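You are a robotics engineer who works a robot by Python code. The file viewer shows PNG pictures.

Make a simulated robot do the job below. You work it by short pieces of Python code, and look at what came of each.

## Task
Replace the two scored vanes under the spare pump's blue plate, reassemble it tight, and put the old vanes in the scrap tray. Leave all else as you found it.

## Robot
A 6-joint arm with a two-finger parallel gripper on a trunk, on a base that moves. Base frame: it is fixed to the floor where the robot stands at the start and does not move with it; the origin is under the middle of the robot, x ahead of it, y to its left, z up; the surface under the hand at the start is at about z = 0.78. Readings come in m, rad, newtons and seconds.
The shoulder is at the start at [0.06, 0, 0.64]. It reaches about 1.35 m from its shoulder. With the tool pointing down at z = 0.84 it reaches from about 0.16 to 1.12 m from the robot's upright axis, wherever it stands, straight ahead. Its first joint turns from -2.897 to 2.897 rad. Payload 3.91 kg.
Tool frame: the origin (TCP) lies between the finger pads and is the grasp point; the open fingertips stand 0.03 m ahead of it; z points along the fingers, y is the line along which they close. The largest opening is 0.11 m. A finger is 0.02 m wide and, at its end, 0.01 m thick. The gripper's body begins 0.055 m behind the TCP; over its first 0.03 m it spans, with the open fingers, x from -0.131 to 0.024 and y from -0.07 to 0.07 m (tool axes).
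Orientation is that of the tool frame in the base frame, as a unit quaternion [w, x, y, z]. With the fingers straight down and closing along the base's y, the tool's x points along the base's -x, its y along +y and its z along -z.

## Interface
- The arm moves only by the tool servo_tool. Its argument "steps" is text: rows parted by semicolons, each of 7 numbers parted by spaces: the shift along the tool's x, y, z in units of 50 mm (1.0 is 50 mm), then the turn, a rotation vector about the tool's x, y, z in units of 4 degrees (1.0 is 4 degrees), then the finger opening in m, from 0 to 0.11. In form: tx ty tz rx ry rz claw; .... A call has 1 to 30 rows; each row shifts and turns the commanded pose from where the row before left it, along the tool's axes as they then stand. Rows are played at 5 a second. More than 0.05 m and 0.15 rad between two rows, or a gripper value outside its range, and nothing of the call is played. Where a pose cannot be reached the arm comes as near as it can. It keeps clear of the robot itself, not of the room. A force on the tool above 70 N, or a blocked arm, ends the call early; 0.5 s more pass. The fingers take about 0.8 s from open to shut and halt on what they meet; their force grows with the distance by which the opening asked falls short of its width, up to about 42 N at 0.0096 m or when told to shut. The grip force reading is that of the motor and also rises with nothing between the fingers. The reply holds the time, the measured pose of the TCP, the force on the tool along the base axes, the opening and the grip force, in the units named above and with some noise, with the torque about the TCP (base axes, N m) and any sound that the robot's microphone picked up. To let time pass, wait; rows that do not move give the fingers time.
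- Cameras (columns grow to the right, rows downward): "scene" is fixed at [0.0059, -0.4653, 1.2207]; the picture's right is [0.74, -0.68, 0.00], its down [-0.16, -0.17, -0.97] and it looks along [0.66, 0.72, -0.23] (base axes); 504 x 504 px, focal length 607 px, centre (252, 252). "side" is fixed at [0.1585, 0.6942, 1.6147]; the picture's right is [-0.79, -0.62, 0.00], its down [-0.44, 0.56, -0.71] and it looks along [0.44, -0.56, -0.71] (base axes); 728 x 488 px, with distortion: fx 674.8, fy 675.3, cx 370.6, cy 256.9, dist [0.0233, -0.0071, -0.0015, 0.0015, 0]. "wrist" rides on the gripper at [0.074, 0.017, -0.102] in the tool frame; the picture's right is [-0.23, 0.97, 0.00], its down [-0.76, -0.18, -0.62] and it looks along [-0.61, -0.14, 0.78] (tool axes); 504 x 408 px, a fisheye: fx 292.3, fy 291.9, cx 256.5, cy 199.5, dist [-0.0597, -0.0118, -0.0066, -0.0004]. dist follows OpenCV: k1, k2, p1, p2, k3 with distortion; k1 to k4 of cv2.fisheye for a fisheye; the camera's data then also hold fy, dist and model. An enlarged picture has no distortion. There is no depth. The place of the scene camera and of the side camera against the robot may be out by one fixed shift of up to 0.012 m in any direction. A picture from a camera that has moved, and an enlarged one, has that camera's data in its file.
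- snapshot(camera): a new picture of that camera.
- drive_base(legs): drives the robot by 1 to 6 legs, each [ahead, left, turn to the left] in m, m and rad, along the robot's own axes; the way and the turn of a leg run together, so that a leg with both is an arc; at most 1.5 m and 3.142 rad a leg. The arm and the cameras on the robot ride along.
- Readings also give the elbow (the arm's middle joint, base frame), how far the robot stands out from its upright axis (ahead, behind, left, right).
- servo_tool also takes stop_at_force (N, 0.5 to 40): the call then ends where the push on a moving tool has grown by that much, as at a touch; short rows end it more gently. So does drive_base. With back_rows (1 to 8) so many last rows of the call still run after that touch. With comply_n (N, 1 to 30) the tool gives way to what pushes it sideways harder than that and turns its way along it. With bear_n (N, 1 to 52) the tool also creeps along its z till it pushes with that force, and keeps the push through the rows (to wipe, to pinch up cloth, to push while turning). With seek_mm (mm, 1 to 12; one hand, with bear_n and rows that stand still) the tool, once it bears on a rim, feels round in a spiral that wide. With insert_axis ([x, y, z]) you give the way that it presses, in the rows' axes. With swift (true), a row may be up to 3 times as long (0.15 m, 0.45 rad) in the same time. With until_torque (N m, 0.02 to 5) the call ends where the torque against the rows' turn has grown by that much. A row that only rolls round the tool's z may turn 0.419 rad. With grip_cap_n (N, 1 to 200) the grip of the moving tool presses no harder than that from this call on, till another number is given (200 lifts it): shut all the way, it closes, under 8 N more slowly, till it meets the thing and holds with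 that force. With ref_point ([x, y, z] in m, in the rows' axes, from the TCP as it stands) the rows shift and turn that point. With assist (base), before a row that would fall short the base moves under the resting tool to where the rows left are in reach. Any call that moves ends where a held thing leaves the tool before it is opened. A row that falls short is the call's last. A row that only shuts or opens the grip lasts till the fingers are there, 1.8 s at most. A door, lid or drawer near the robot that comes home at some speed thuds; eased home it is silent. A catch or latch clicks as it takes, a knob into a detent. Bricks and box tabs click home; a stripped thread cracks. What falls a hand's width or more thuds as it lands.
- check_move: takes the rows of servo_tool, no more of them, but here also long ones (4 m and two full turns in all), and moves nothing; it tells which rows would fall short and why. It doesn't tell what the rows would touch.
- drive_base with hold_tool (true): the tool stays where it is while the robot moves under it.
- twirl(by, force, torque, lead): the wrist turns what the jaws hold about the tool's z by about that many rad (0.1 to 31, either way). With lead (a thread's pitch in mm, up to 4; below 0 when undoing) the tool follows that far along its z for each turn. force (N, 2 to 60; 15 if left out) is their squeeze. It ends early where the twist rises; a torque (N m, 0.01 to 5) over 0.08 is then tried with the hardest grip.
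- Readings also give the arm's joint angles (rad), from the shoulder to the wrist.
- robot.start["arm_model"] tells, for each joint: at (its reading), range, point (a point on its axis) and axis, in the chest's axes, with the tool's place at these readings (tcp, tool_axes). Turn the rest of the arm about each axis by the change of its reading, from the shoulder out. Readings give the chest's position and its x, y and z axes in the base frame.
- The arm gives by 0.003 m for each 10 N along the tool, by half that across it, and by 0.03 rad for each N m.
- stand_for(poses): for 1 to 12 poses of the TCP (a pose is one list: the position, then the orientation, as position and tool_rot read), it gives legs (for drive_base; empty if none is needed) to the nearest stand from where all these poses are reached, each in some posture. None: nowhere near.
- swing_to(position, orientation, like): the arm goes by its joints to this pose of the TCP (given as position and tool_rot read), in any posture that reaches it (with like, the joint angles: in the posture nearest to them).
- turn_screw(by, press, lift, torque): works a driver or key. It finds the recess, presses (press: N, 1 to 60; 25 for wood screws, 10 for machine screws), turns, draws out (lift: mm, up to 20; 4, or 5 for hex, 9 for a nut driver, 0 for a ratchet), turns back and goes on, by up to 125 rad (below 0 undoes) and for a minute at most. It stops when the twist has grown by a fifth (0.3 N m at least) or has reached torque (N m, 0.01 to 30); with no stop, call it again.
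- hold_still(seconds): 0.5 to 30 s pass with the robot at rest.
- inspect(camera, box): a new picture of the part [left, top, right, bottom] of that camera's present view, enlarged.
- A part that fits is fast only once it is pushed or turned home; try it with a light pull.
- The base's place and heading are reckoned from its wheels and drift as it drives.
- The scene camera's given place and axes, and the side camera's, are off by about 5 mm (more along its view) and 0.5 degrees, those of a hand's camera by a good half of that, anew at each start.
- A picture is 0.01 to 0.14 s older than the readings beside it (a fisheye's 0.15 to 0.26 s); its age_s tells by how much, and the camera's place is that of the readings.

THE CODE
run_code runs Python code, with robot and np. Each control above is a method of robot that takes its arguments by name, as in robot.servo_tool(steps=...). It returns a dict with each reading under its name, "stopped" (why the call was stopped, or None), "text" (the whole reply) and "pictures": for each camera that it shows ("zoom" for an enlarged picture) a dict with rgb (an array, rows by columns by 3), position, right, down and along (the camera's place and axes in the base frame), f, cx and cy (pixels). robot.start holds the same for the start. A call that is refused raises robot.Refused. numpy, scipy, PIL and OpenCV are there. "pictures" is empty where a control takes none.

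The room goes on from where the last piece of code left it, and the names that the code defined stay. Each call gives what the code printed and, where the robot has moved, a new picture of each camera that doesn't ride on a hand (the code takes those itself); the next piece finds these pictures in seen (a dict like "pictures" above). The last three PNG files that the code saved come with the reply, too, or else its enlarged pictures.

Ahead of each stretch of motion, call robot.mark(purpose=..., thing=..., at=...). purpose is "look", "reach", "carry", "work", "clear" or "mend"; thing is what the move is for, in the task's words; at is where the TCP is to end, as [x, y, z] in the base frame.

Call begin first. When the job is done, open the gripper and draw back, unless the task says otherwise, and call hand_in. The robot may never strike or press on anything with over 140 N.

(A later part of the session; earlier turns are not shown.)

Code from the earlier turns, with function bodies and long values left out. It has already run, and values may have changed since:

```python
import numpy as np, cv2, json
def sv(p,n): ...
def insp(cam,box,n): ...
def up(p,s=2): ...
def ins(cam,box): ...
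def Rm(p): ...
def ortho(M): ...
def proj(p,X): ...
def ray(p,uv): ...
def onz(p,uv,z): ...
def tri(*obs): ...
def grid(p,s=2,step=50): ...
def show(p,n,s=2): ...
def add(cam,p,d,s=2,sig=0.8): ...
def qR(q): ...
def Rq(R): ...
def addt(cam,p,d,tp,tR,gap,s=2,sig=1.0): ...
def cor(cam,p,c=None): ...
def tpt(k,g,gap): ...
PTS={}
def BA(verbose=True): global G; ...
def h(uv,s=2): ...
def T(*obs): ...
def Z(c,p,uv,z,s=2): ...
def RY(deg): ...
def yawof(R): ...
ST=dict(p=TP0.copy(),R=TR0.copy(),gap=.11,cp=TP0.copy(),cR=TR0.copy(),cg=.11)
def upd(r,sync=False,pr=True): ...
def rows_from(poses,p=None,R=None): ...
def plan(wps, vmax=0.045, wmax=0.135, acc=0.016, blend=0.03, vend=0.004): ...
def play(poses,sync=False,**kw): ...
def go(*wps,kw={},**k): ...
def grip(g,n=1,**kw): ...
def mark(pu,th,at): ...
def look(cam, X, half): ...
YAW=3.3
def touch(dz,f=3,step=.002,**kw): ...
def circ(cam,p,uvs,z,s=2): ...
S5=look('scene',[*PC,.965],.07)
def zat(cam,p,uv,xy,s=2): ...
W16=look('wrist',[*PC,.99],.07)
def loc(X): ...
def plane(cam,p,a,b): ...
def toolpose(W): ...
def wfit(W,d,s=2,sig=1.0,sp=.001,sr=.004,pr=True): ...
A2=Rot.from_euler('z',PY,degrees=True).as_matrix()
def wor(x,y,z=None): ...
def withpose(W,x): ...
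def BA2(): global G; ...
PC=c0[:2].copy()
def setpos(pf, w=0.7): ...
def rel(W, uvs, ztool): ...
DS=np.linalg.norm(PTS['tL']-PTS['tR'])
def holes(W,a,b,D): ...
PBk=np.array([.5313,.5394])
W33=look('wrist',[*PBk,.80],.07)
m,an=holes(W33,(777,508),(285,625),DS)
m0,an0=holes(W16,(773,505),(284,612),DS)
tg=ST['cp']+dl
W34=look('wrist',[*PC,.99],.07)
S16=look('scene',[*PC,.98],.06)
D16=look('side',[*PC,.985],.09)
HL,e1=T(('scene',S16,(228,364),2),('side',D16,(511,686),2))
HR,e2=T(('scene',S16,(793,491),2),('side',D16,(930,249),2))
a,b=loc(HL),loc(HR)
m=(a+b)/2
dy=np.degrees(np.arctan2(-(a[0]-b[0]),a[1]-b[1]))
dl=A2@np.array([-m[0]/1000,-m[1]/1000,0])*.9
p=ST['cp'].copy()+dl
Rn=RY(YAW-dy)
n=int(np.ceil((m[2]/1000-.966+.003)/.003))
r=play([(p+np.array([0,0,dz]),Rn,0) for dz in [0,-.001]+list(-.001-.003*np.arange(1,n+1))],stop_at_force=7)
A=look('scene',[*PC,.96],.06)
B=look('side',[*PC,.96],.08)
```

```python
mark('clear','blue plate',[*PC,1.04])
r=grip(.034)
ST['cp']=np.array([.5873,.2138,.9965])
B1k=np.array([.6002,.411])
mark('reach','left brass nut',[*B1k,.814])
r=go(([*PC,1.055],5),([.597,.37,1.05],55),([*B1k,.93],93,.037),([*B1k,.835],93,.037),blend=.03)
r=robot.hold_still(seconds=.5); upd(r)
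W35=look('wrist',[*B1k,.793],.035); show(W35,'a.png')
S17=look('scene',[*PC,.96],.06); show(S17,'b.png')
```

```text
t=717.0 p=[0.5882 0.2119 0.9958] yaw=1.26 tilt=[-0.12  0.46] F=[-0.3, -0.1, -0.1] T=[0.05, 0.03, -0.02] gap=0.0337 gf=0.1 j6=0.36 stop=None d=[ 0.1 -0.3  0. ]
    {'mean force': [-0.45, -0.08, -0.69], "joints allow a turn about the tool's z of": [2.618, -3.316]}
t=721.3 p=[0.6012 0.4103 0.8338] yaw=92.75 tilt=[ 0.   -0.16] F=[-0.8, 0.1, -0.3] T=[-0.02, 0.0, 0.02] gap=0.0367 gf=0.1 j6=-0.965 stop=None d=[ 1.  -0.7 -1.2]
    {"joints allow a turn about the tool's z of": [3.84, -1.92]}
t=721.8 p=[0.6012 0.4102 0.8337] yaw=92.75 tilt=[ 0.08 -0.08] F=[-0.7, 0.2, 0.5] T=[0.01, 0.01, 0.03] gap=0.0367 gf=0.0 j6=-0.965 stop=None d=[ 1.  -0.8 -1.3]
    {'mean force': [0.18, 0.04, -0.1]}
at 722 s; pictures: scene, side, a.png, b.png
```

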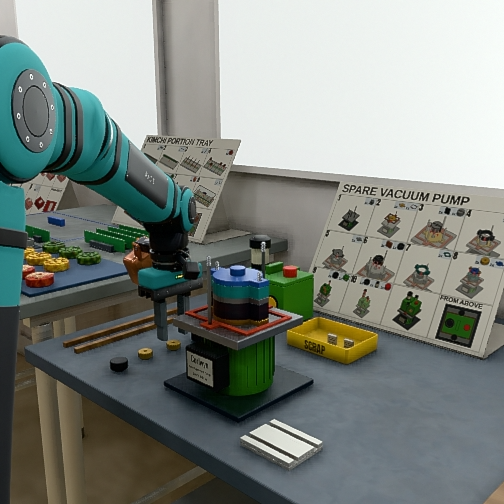

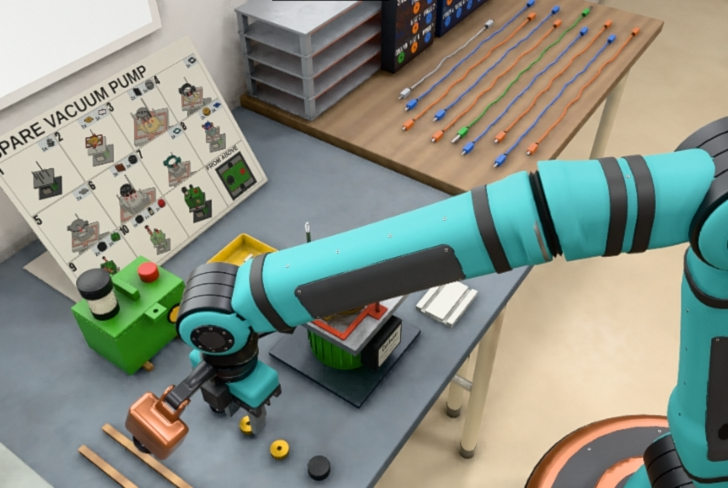

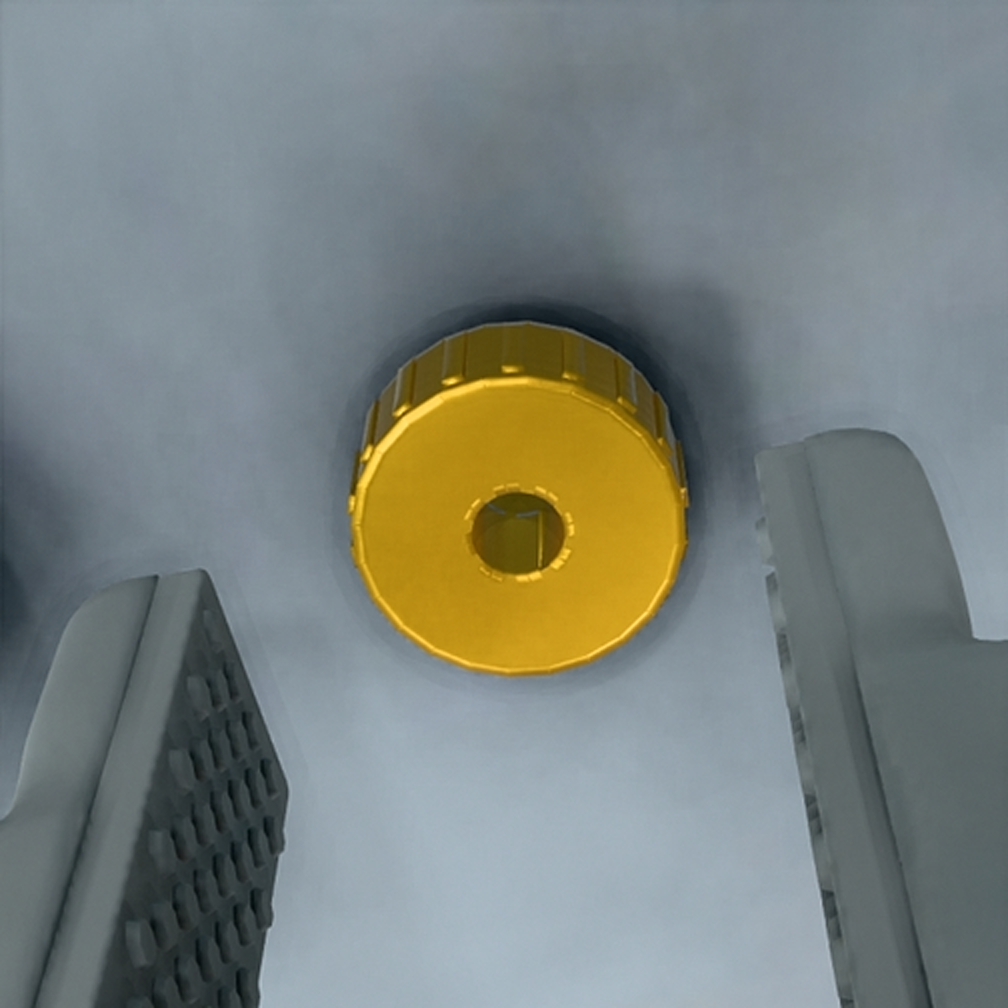

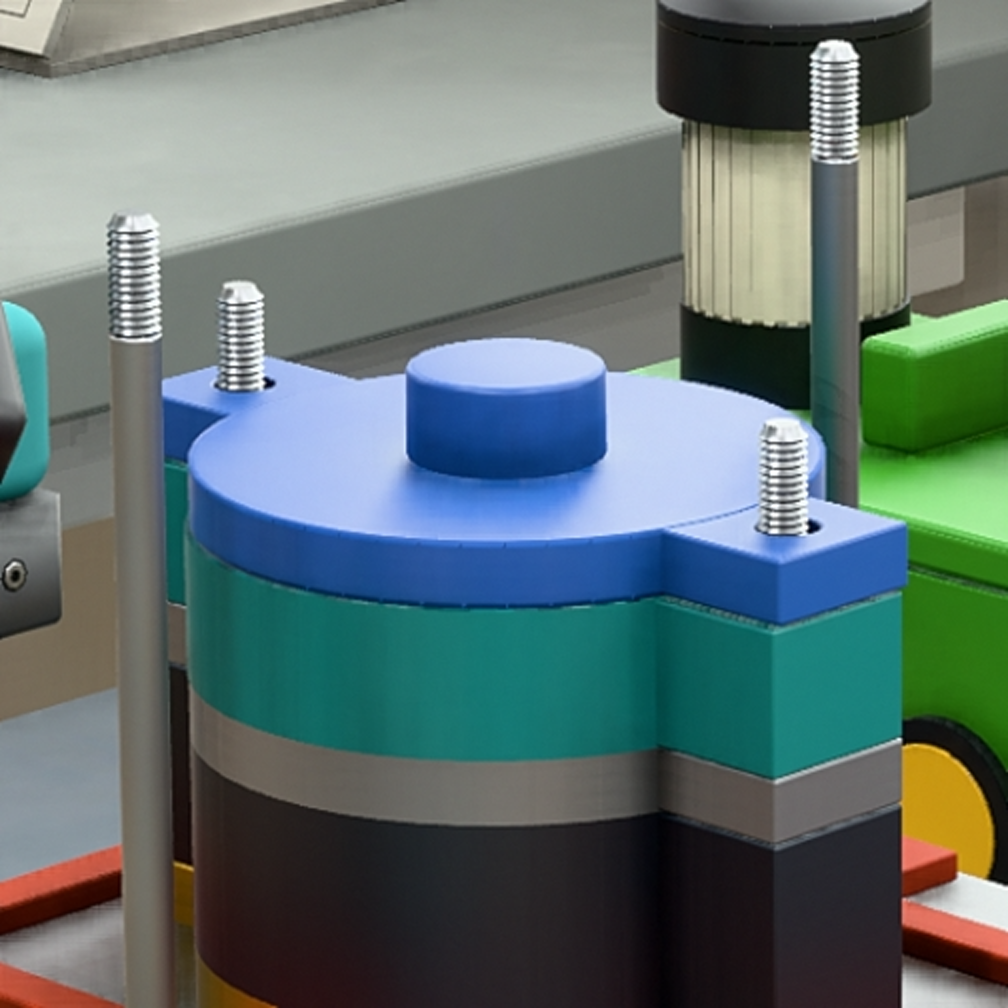

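```python
def rcirc(W,uvs,zt):
    P=rel(W,uvs,zt)[:,:2]; A_=np.c_[2*P,np.ones(len(P))]; x=np.linalg.lstsq(A_,(P**2).sum(1),rcond=None)[0]; return x[:2],np.sqrt(x[2]+x[0]**2+x[1]**2)
for zt in(.040,.041,.042): print(zt,rel(W35,[(519,533)],zt),rcirc(W35,[(352,530),(686,525),(520,376),(522,675)],zt))
m=rel(W35,[(519,533)],.041)[0]
dl=ST['cR']@np.array([m[0],m[1],0]); assert np.abs(dl).max()<.004
tg=ST['cp']+dl; tg[2]=.8148
r=go((tg,93,.034))
r=grip(0.0,grip_cap_n=25)
assert .022<r['finger_gap']<.026
W36=look('wrist',[*B1k,.793],.035); print(ST['p'])
TL=PTS['tL'][:2].copy(); TRs=PTS['tR'][:2].copy()
mark('carry','left brass nut onto its stud',[*TL,1.007])
r=go(([*tg[:2],.93],93),([.595,.37,1.05],130),([*TL,1.055],170),([*TL,1.016],173),blend=.03,vmax=.04)
r=robot.hold_still(seconds=.5); upd(r)
W37=look('wrist',[*TL,.99],.035); show(W37,'a.png')
S18=look('scene',[*TL,.985],.03); show(S18,'b.png')
D18=look('side',[*TL,.985],.045); show(D18,'c.png')
```

```text
0.04 [[0.0021 0.0011 0.04  ]] (array([0.0021, 0.0011]), np.float64(0.012265664457321792))
0.041 [[0.0016 0.001  0.041 ]] (array([0.0016, 0.001 ]), np.float64(0.012356229052713889))
0.042 [[0.001  0.0009 0.042 ]] (array([0.001 , 0.0009]), np.float64(0.012446793648105988))
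t=722.7 p=[0.5987 0.4102 0.8139] yaw=92.75 tilt=[ 0.08 -0.08] F=[0.0, 0.3, 0.2] T=[-0.03, -0.01, 0.01] gap=0.0343 gf=0.1 j6=-0.965 stop=None d=[-0.6  0.8 -0.9]
    {"joints allow a turn about the tool's z of": [3.84, -1.92]}
t=723.7 p=[0.5989 0.4101 0.8136] yaw=92.75 tilt=[0.16 0.17] F=[0.4, -1.2, -0.6] T=[-0.05, 0.0, 0.03] gap=0.0239 gf=23.8 j6=-0.967 stop=None d=[-0.4  0.7 -1.2]
    {'mean force': [0.03, -0.06, -0.23], "joints allow a turn about the tool's z of": [3.84, -1.92]}
[0.5989 0.4101 0.8136]
t=727.6 p=[0.5833 0.259  1.0161] yaw=172.66 tilt=[ 0. -0.] F=[-0.4, -0.9, -0.6] T=[0.0, -0.02, -0.03] gap=0.0239 gf=23.9 j6=-2.553 stop=None d=[-0.3 -1.1  0.1]
    {"joints allow a turn about the tool's z of": [5.411, -0.349]}
t=728.1 p=[0.5833 0.259  1.0159] yaw=172.66 tilt=[ 0. -0.] F=[-0.8, 1.1, -0.2] T=[-0.01, 0.01, 0.02] gap=0.0239 gf=23.7 j6=-2.553 stop=None d=[-0.3 -1.1 -0.1]
    {'mean force': [0.2, 0.07, -0.83]}
at 728 s; pictures: scene, side, a.png, b.png, c.png
```

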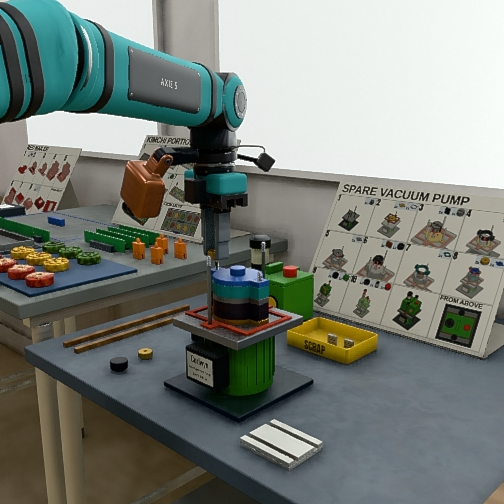

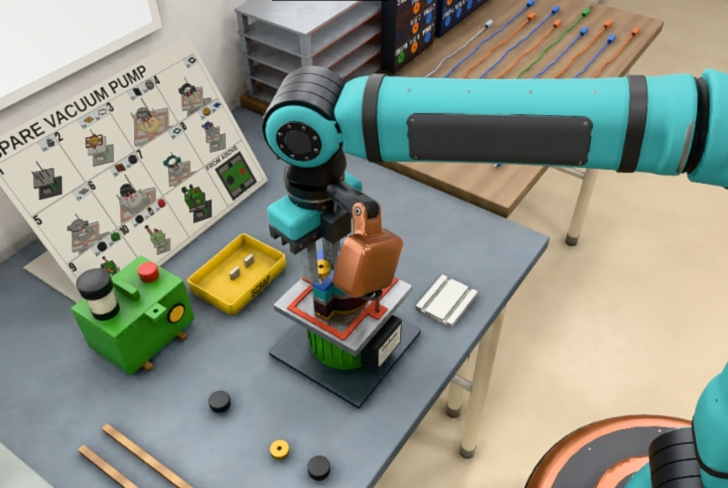

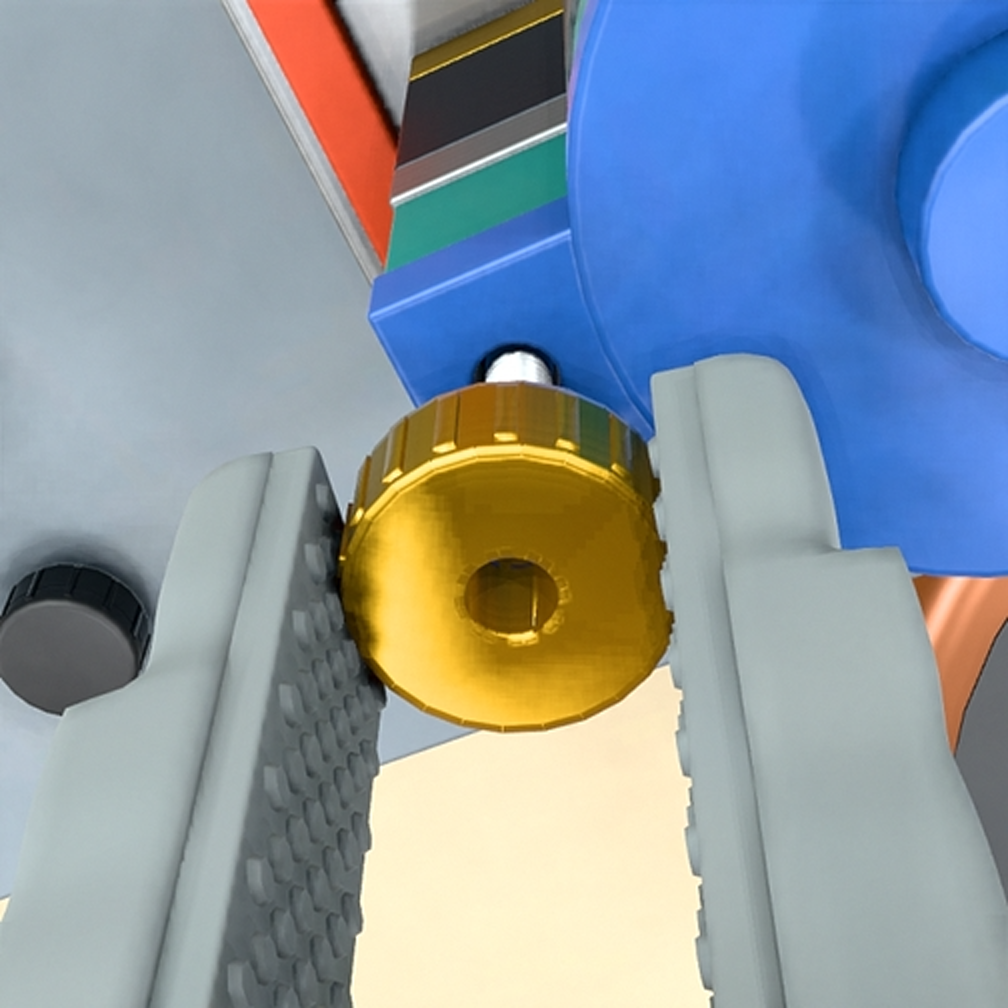

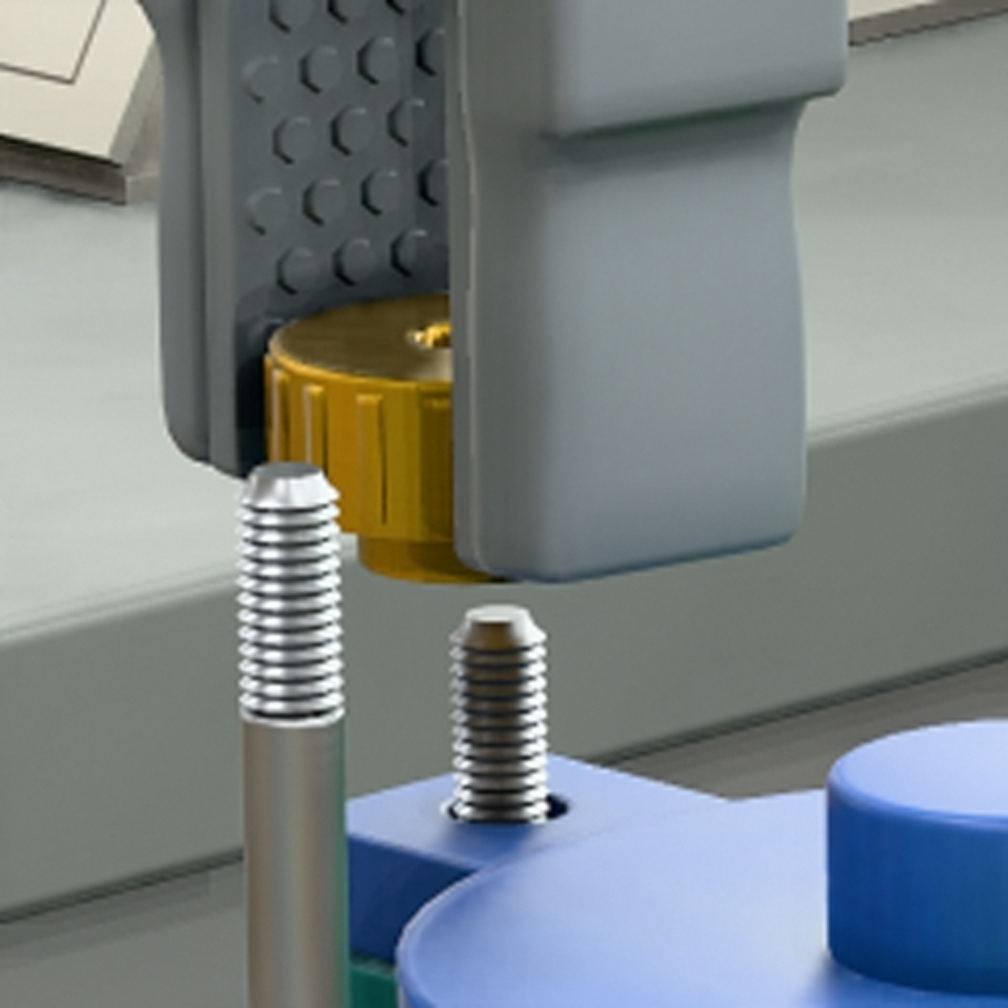

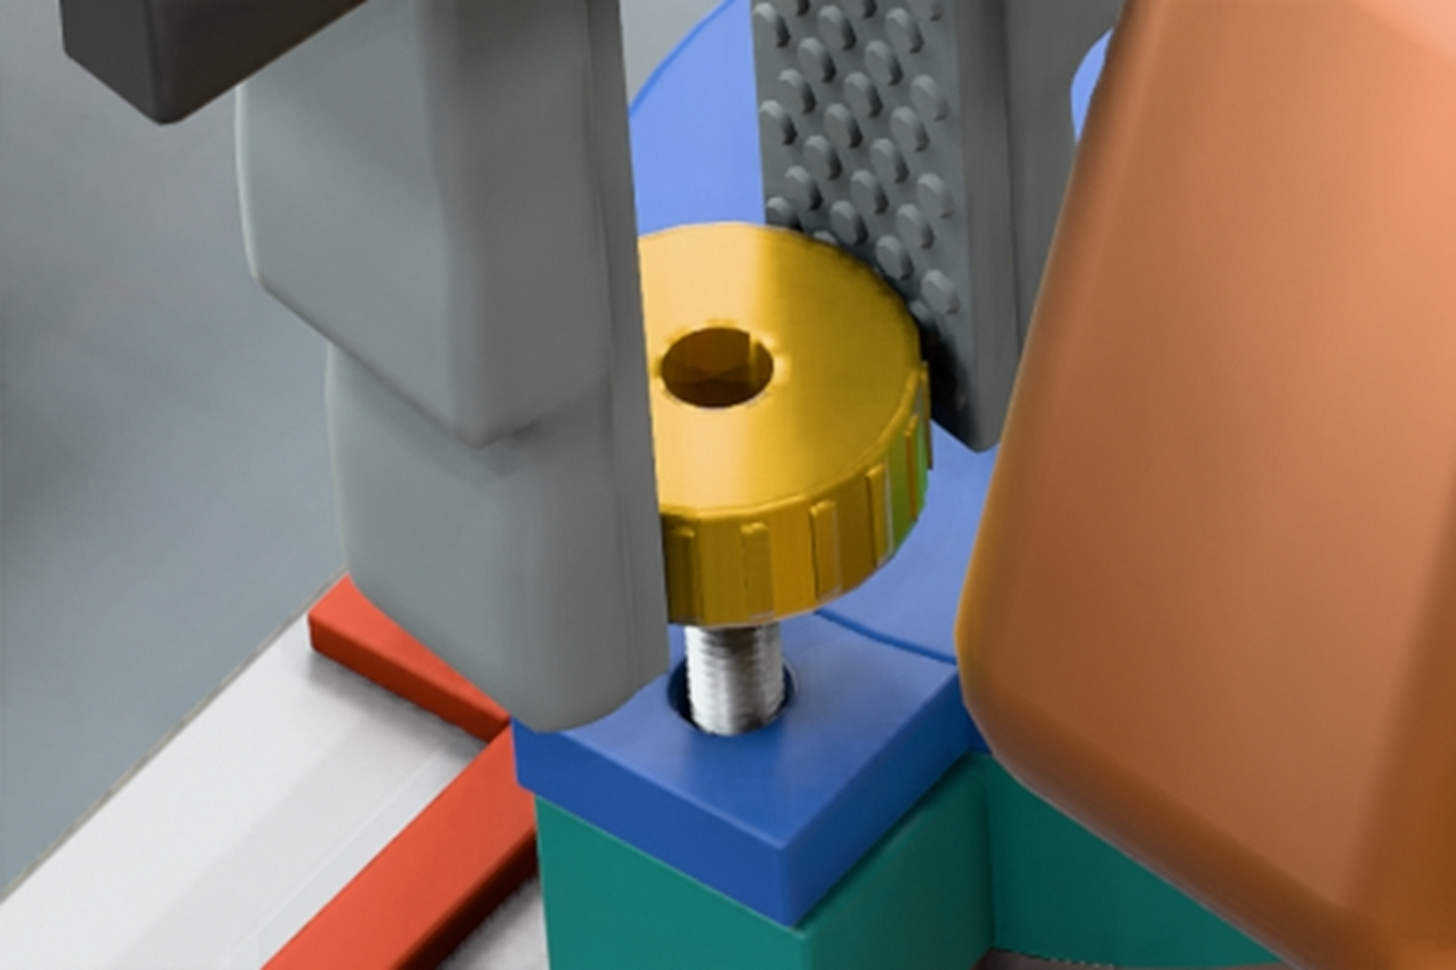

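```python
X,e=T(('scene',S18,(466,338),2),('side',D18,(717,367),2)); print(loc(X),e,loc(PTS['tL']))
print(rel(W37,[(511,596)],ST['p'][2]-X[2]),rcirc(W37,[(341,590),(672,590),(510,444),(513,731)],ST['p'][2]-X[2]))
dl=(PTS['tL']-X)*.85; dl[2]=0; print(dl)
assert np.abs(dl).max()<.004
p=ST['cp'].copy()+dl
r=play([(p+np.array([0,0,dz]),ST['cR'],0) for dz in [0,-.0005]+list(-.0005-.002*np.arange(1,9))],stop_at_force=5)
S18=look('scene',[*TL,.985],.03); show(S18,'b.png')
D18=look('side',[*TL,.985],.045); show(D18,'c.png')
```

```text
[ -1.   46.8 995.9] [0.2, 0.2] [  0.   45.7 978.3]
[[-0.0005 -0.0001  0.02  ]] (array([-0.0004, -0.0004]), np.float64(0.012266435230372137))
[ 0.001  -0.0009  0.    ]
t=730.7 p=[0.5844 0.2606 1.0031] yaw=172.66 tilt=[0.12 0.11] F=[1.4, 2.7, -1.4] T=[0.05, -0.06, -0.03] gap=0.0239 gf=24.3 j6=-2.555 stop=stopped in row 10: the force on the tool changed by as much as was asked; the commanded pose now lies on the row's line, as far along as the tool got d=[0. 0. 0.]
    {"joints allow a turn about the tool's z of": [5.411, -0.349], 'stopped in row 10': "the force on the tool changed by as much as was asked; the commanded pose now lies on the row's line, as far along as the tool got"}
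at 731 s; pictures: scene, side, b.png, c.png
```

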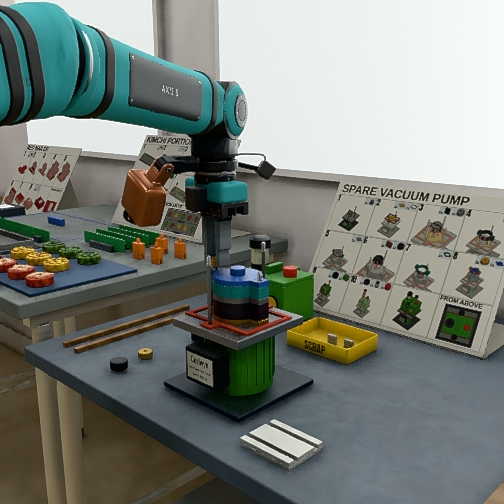

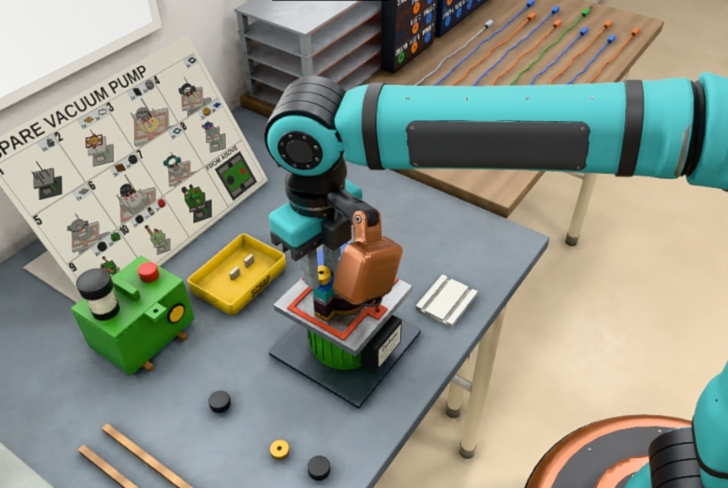

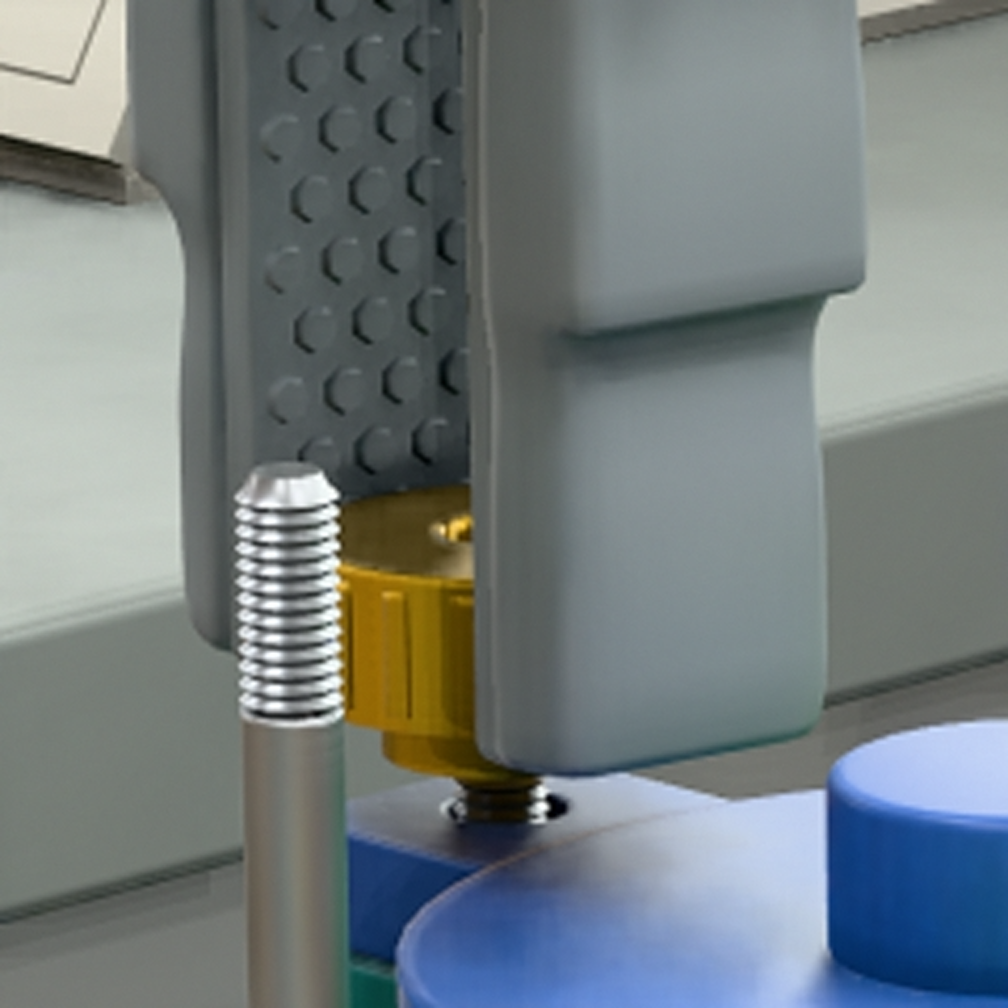

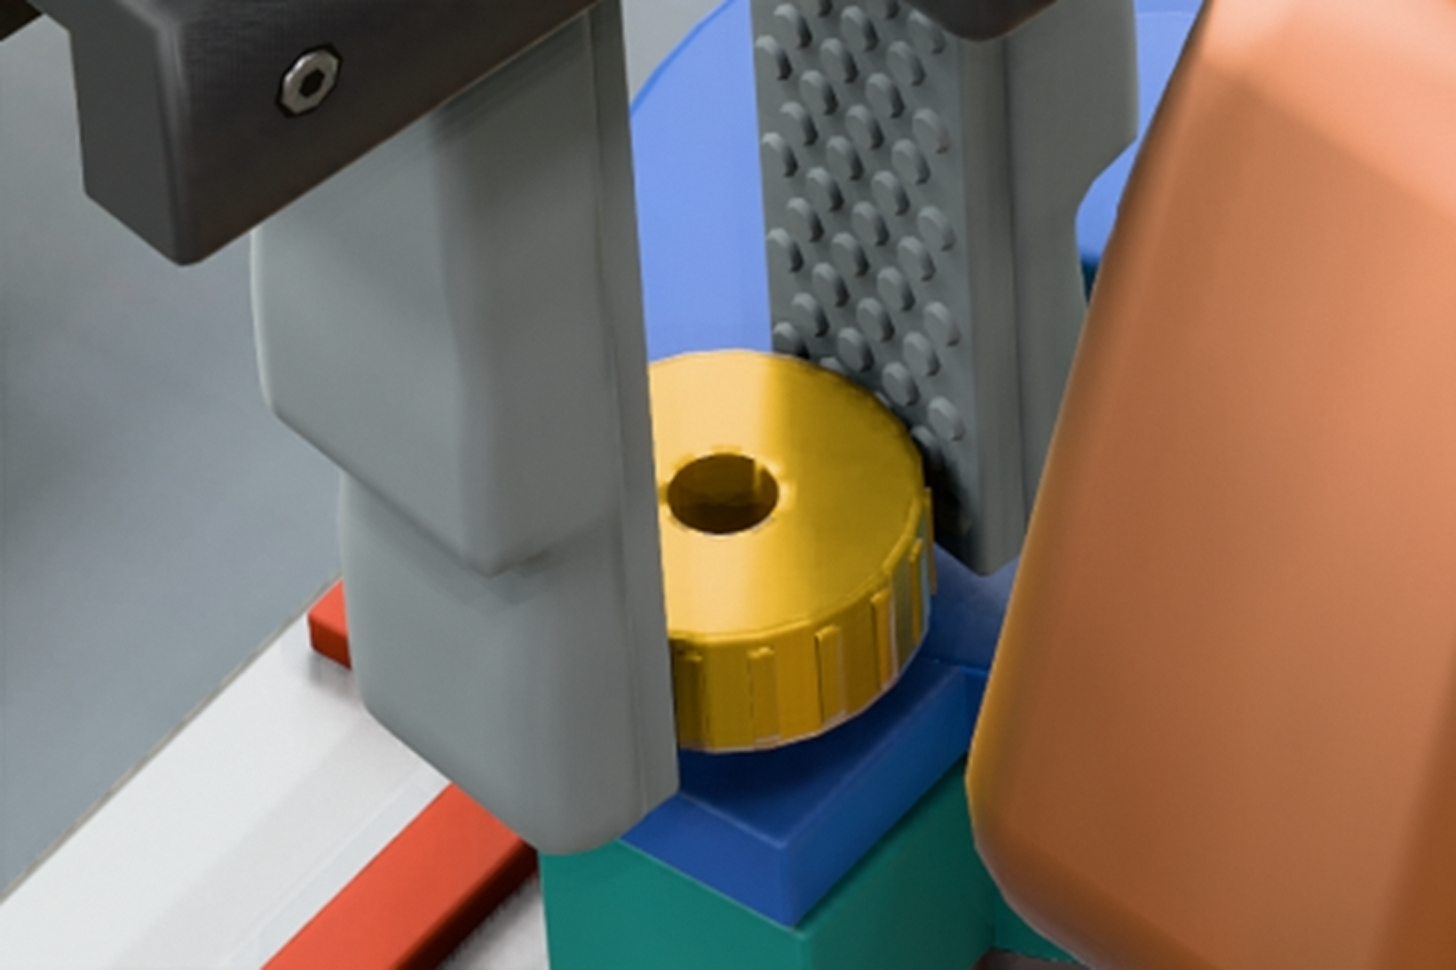

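```python
mark('work','left brass nut, screwed tight',[*TL,.999])
r=robot.twirl(by=31,force=15,torque=.6,lead=1.0); upd(r,sync=True)
S18=look('scene',[*TL,.985],.03); show(S18,'b.png',1)
D18=look('side',[*TL,.985],.045); show(D18,'c.png',1)
```

```text
t=790.7 p=[0.5844 0.2601 1.0007] yaw=-117.07 tilt=[ 0.16 -0.71] F=[-0.3, 0.8, -0.3] T=[-0.04, -0.03, -0.01] gap=0.0382 gf=0.0 j6=2.508 stop=None d=[0. 0. 0.]
    {'mean force': [-0.23, -0.15, -0.49], 'fingers rolled': 20.769, 'strokes': 7}
at 791 s; pictures: scene, side, b.png, c.png
```

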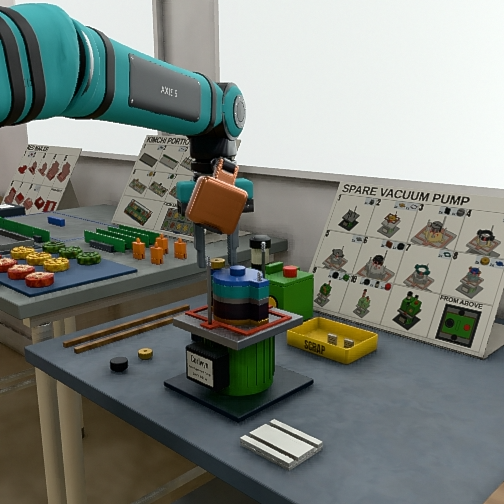

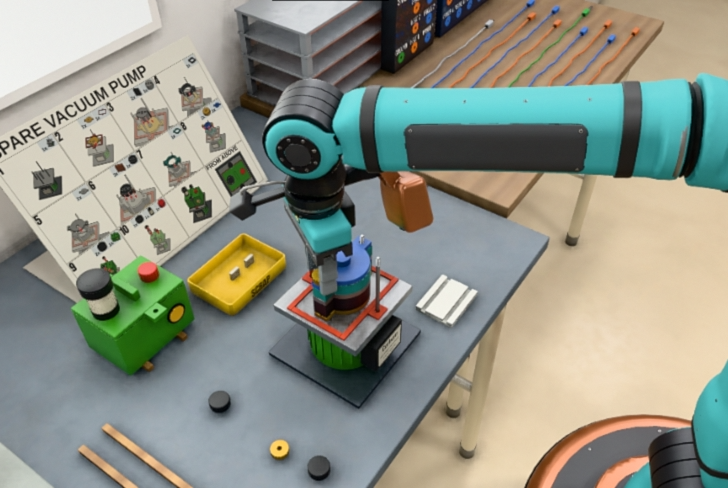

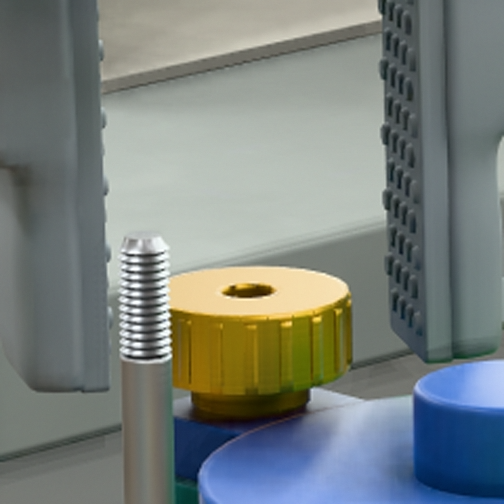

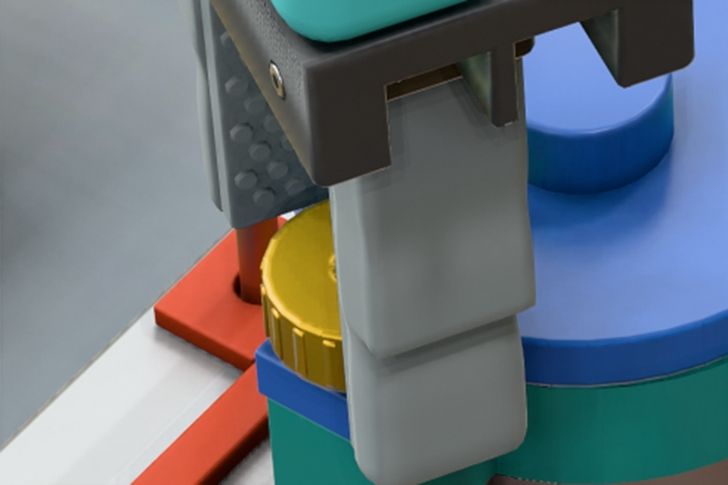

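```python
print('nut top',zat('scene',S18,(249,290),TL,1),'originally',zat('scene',S5,(283,351),TL))
r=robot.twirl(by=12,force=15,torque=.6,lead=1.0); upd(r,sync=True); print(r['text'])
S18=look('scene',[*TL,.985],.03); show(S18,'b.png',1)
D18=look('side',[*TL,.985],.045); show(D18,'c.png',1)
```

```text
nut top 0.9803 originally 0.9795
t=833.7 p=[0.5855 0.2596 0.9995] yaw=-107.25 tilt=[-0.26 -0.62] F=[0.6, 0.7, 0.4] T=[-0.01, -0.03, -0.03] gap=0.0382 gf=0.1 j6=2.335 stop=it turns too hard, or the strokes slip, at about 0.37 N m d=[0. 0. 0.]
    {'mean force': [-0.05, 0.08, 0.01], 'fingers rolled': 5.585, 'strokes': 5}
time: 833.7
position: [0.5855, 0.2596, 0.9995]
tool_rot: [0.003, 0.805, 0.593, -0.005]
force: [0.6, 0.7, 0.4]
mean force: [-0.05, 0.08, 0.01]
torque: [-0.01, -0.03, -0.03]
finger_gap: 0.0382
finger_force: 0.1
joint angles: [-0.463, -0.019, 0.0, 1.723, -0.007, 1.445, 2.335]
elbow: [0.0919, 0.0164, 1.2354]
robot x, y, heading: [-0.0015, 0.0014, 0.002]
stands out: [0.646, 0.305, 0.353, 0.305]
chest position: [0.0623, 0.0002, 0.6394]
chest axes: [[1.0, 0.0, -0.0027], [0.0, 1.0, -0.0009], [0.0027, 0.0009, 1.0]]
fingers rolled: 5.585
strokes: 5
stopped: it turns too hard, or the strokes slip, at about 0.37 N m
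at 834 s; pictures: scene, side, b.png, c.png
```

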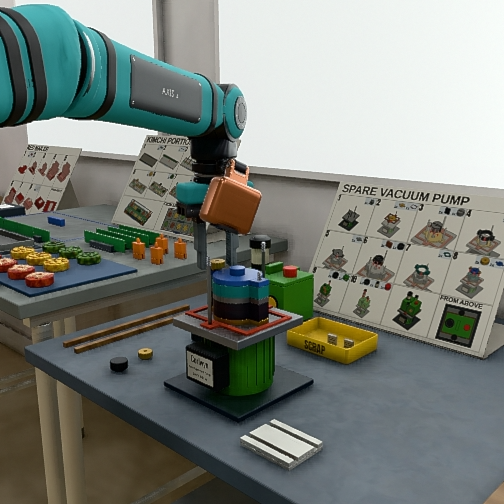

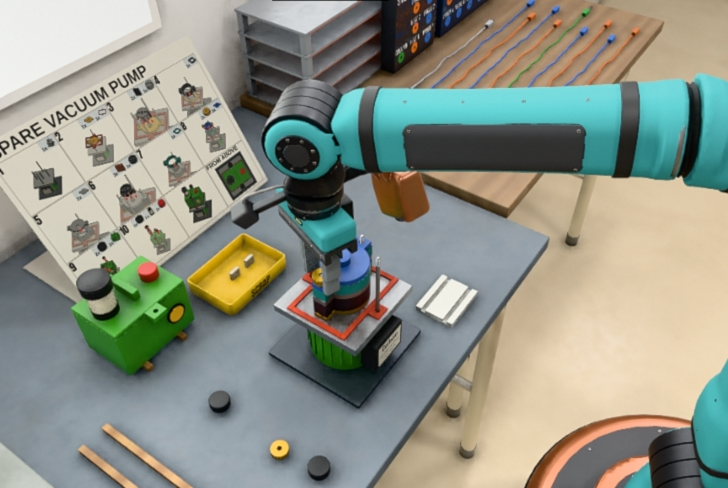

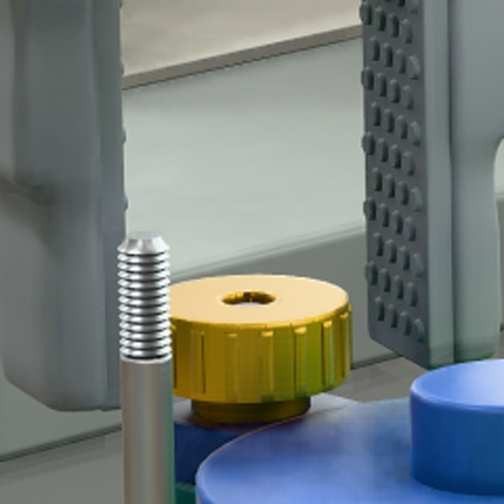

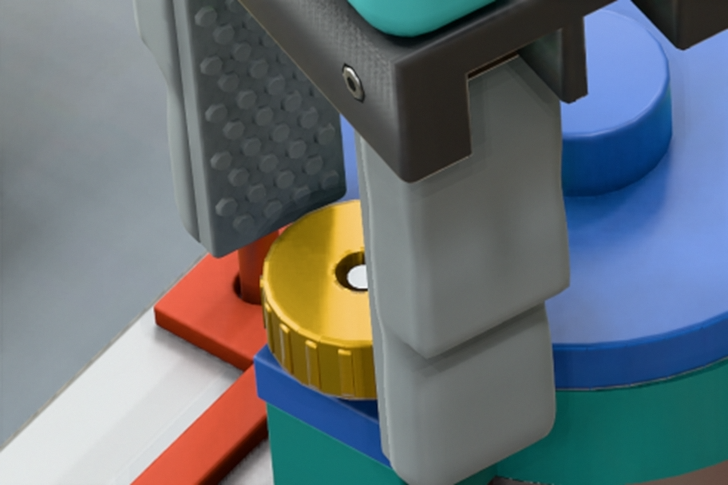

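```python
print('nut top',zat('scene',S18,(249,298),TL,1))
ST['cg']=.038
B2k=np.array([.5393,.410])
mark('clear','left brass nut',[*TL,1.04])
p=ST['p']
mark('reach','right brass nut',[*B2k,.814])
r=go(([p[0],p[1],1.055],-104),([.555,.37,1.06],-45),([*B2k,.96],YAW,.037),([*B2k,.835],YAW,.037),blend=.03)
r=robot.hold_still(seconds=.5); upd(r)
W38=look('wrist',[*B2k,.793],.035); show(W38,'a.png')
```

```text
nut top 0.9793
t=838.6 p=[0.5387 0.4118 0.8342] yaw=3.21 tilt=[ 0.12 -0.11] F=[0.5, -0.7, -0.2] T=[-0.02, 0.05, 0.02] gap=0.0375 gf=0.0 j6=0.66 stop=None d=[-0.6  1.8 -0.8]
    {"joints allow a turn about the tool's z of": [2.269, -3.665]}
t=839.1 p=[0.5387 0.4119 0.834 ] yaw=3.21 tilt=[ 0.12 -0.11] F=[-0.5, 0.9, -0.5] T=[-0.01, 0.0, 0.01] gap=0.0375 gf=0.1 j6=0.66 stop=None d=[-0.6  1.9 -1. ]
    {'mean force': [-0.21, 0.11, 0.13]}
at 839 s; pictures: scene, side, a.png
```

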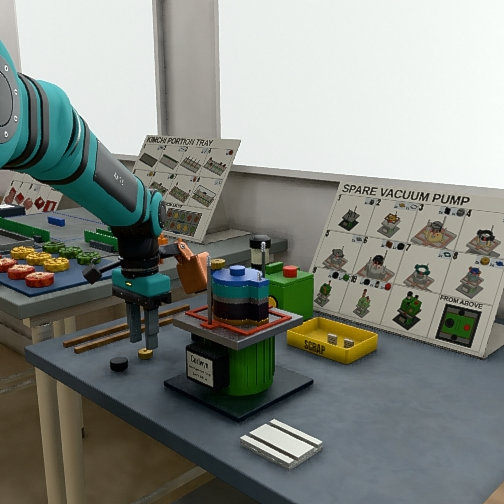

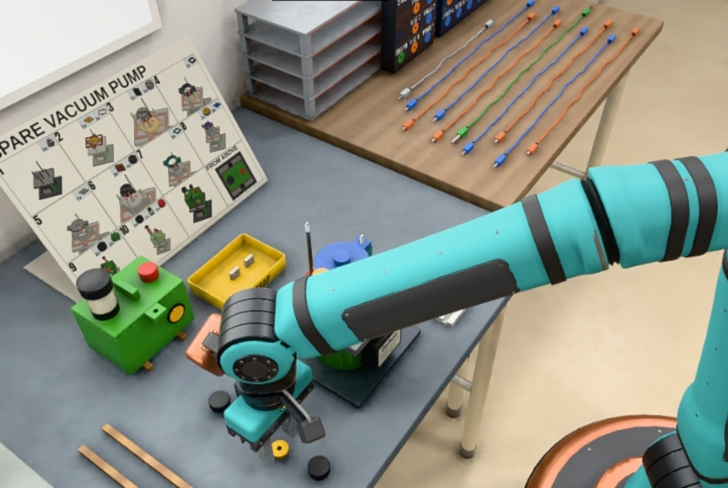

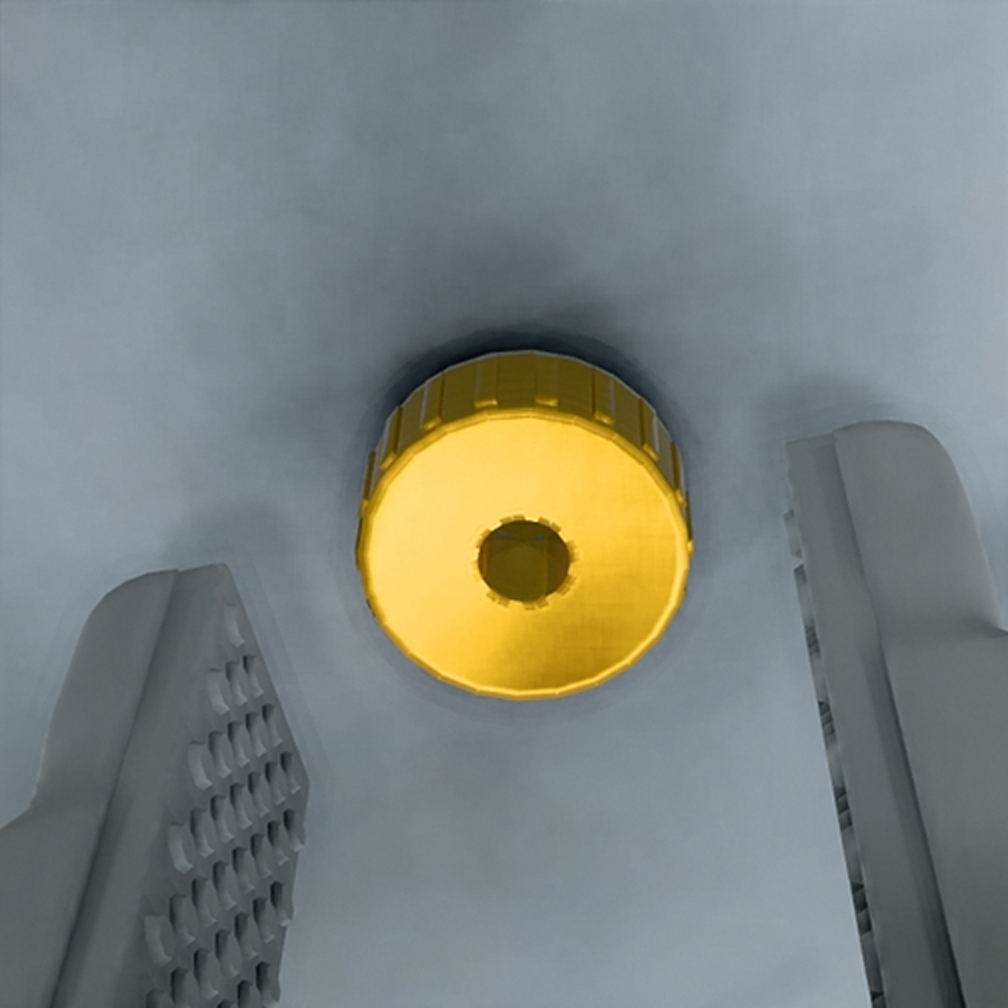

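```python
for zt in(.040,.041): print(zt,rel(W38,[(524,561)],zt),rcirc(W38,[(357,558),(691,552),(524,407),(528,700)],zt))
m=rel(W38,[(524,561)],.0405)[0]
dl=ST['cR']@np.array([m[0],m[1],0]); assert np.abs(dl).max()<.004
tg=ST['cp']+dl; tg[2]=.8148
r=go((tg,YAW,.034))
r=grip(0.0,grip_cap_n=25)
assert .022<r['finger_gap']<.026
mark('carry','right brass nut onto its stud',[*TRs,1.003])
r=go(([*tg[:2],.94],YAW),([.555,.37,1.065],YAW),([*TRs,1.07],YAW),([*TRs,1.016],YAW),blend=.03,vmax=.04)
r=robot.hold_still(seconds=.5); upd(r)
W39=look('wrist',[*TRs,.99],.07); show(W39,'a.png')
S19=look('scene',[*TRs,.985],.03); show(S19,'b.png')
D19=look('side',[*TRs,.985],.045); show(D19,'c.png')
```

```text
0.04 [[-0.0005 -0.0009  0.04  ]] (array([-0.0005, -0.0009]), np.float64(0.012351952631055747))
0.041 [[-0.001 -0.001  0.041]] (array([-0.001, -0.001]), np.float64(0.012443154342648807))
t=840.1 p=[0.54  0.411 0.815] yaw=3.21 tilt=[ 0.01 -0.23] F=[-0.6, -1.1, 1.0] T=[-0.01, -0.01, -0.01] gap=0.0344 gf=0.1 j6=0.656 stop=None d=[-0.1  1.9  0.2]
    {"joints allow a turn about the tool's z of": [2.269, -3.665]}
t=841.1 p=[0.5401 0.4108 0.8147] yaw=3.21 tilt=[0.23 0.01] F=[0.2, 0.5, -0.5] T=[-0.02, -0.02, 0.01] gap=0.0239 gf=23.1 j6=0.656 stop=None d=[-0.   1.7 -0.1]
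    {'mean force': [0.0, 0.08, 0.05], "joints allow a turn about the tool's z of": [2.269, -3.665]}
t=844.8 p=[0.5886 0.1677 1.0164] yaw=2.98 tilt=[0.23 0.01] F=[0.1, -0.3, -0.3] T=[0.0, 0.0, -0.02] gap=0.0239 gf=23.5 j6=0.255 stop=None d=[-0.6 -1.   0.4]
    {"joints allow a turn about the tool's z of": [2.618, -3.142]}
t=845.3 p=[0.5887 0.1678 1.0163] yaw=2.98 tilt=[0.23 0.01] F=[0.5, 0.7, 0.0] T=[0.0, 0.0, 0.0] gap=0.0239 gf=22.8 j6=0.255 stop=None d=[-0.5 -0.9  0.3]
    {'mean force': [-0.18, -0.24, -0.25]}
at 845 s; pictures: scene, side, a.png, b.png, c.png
```

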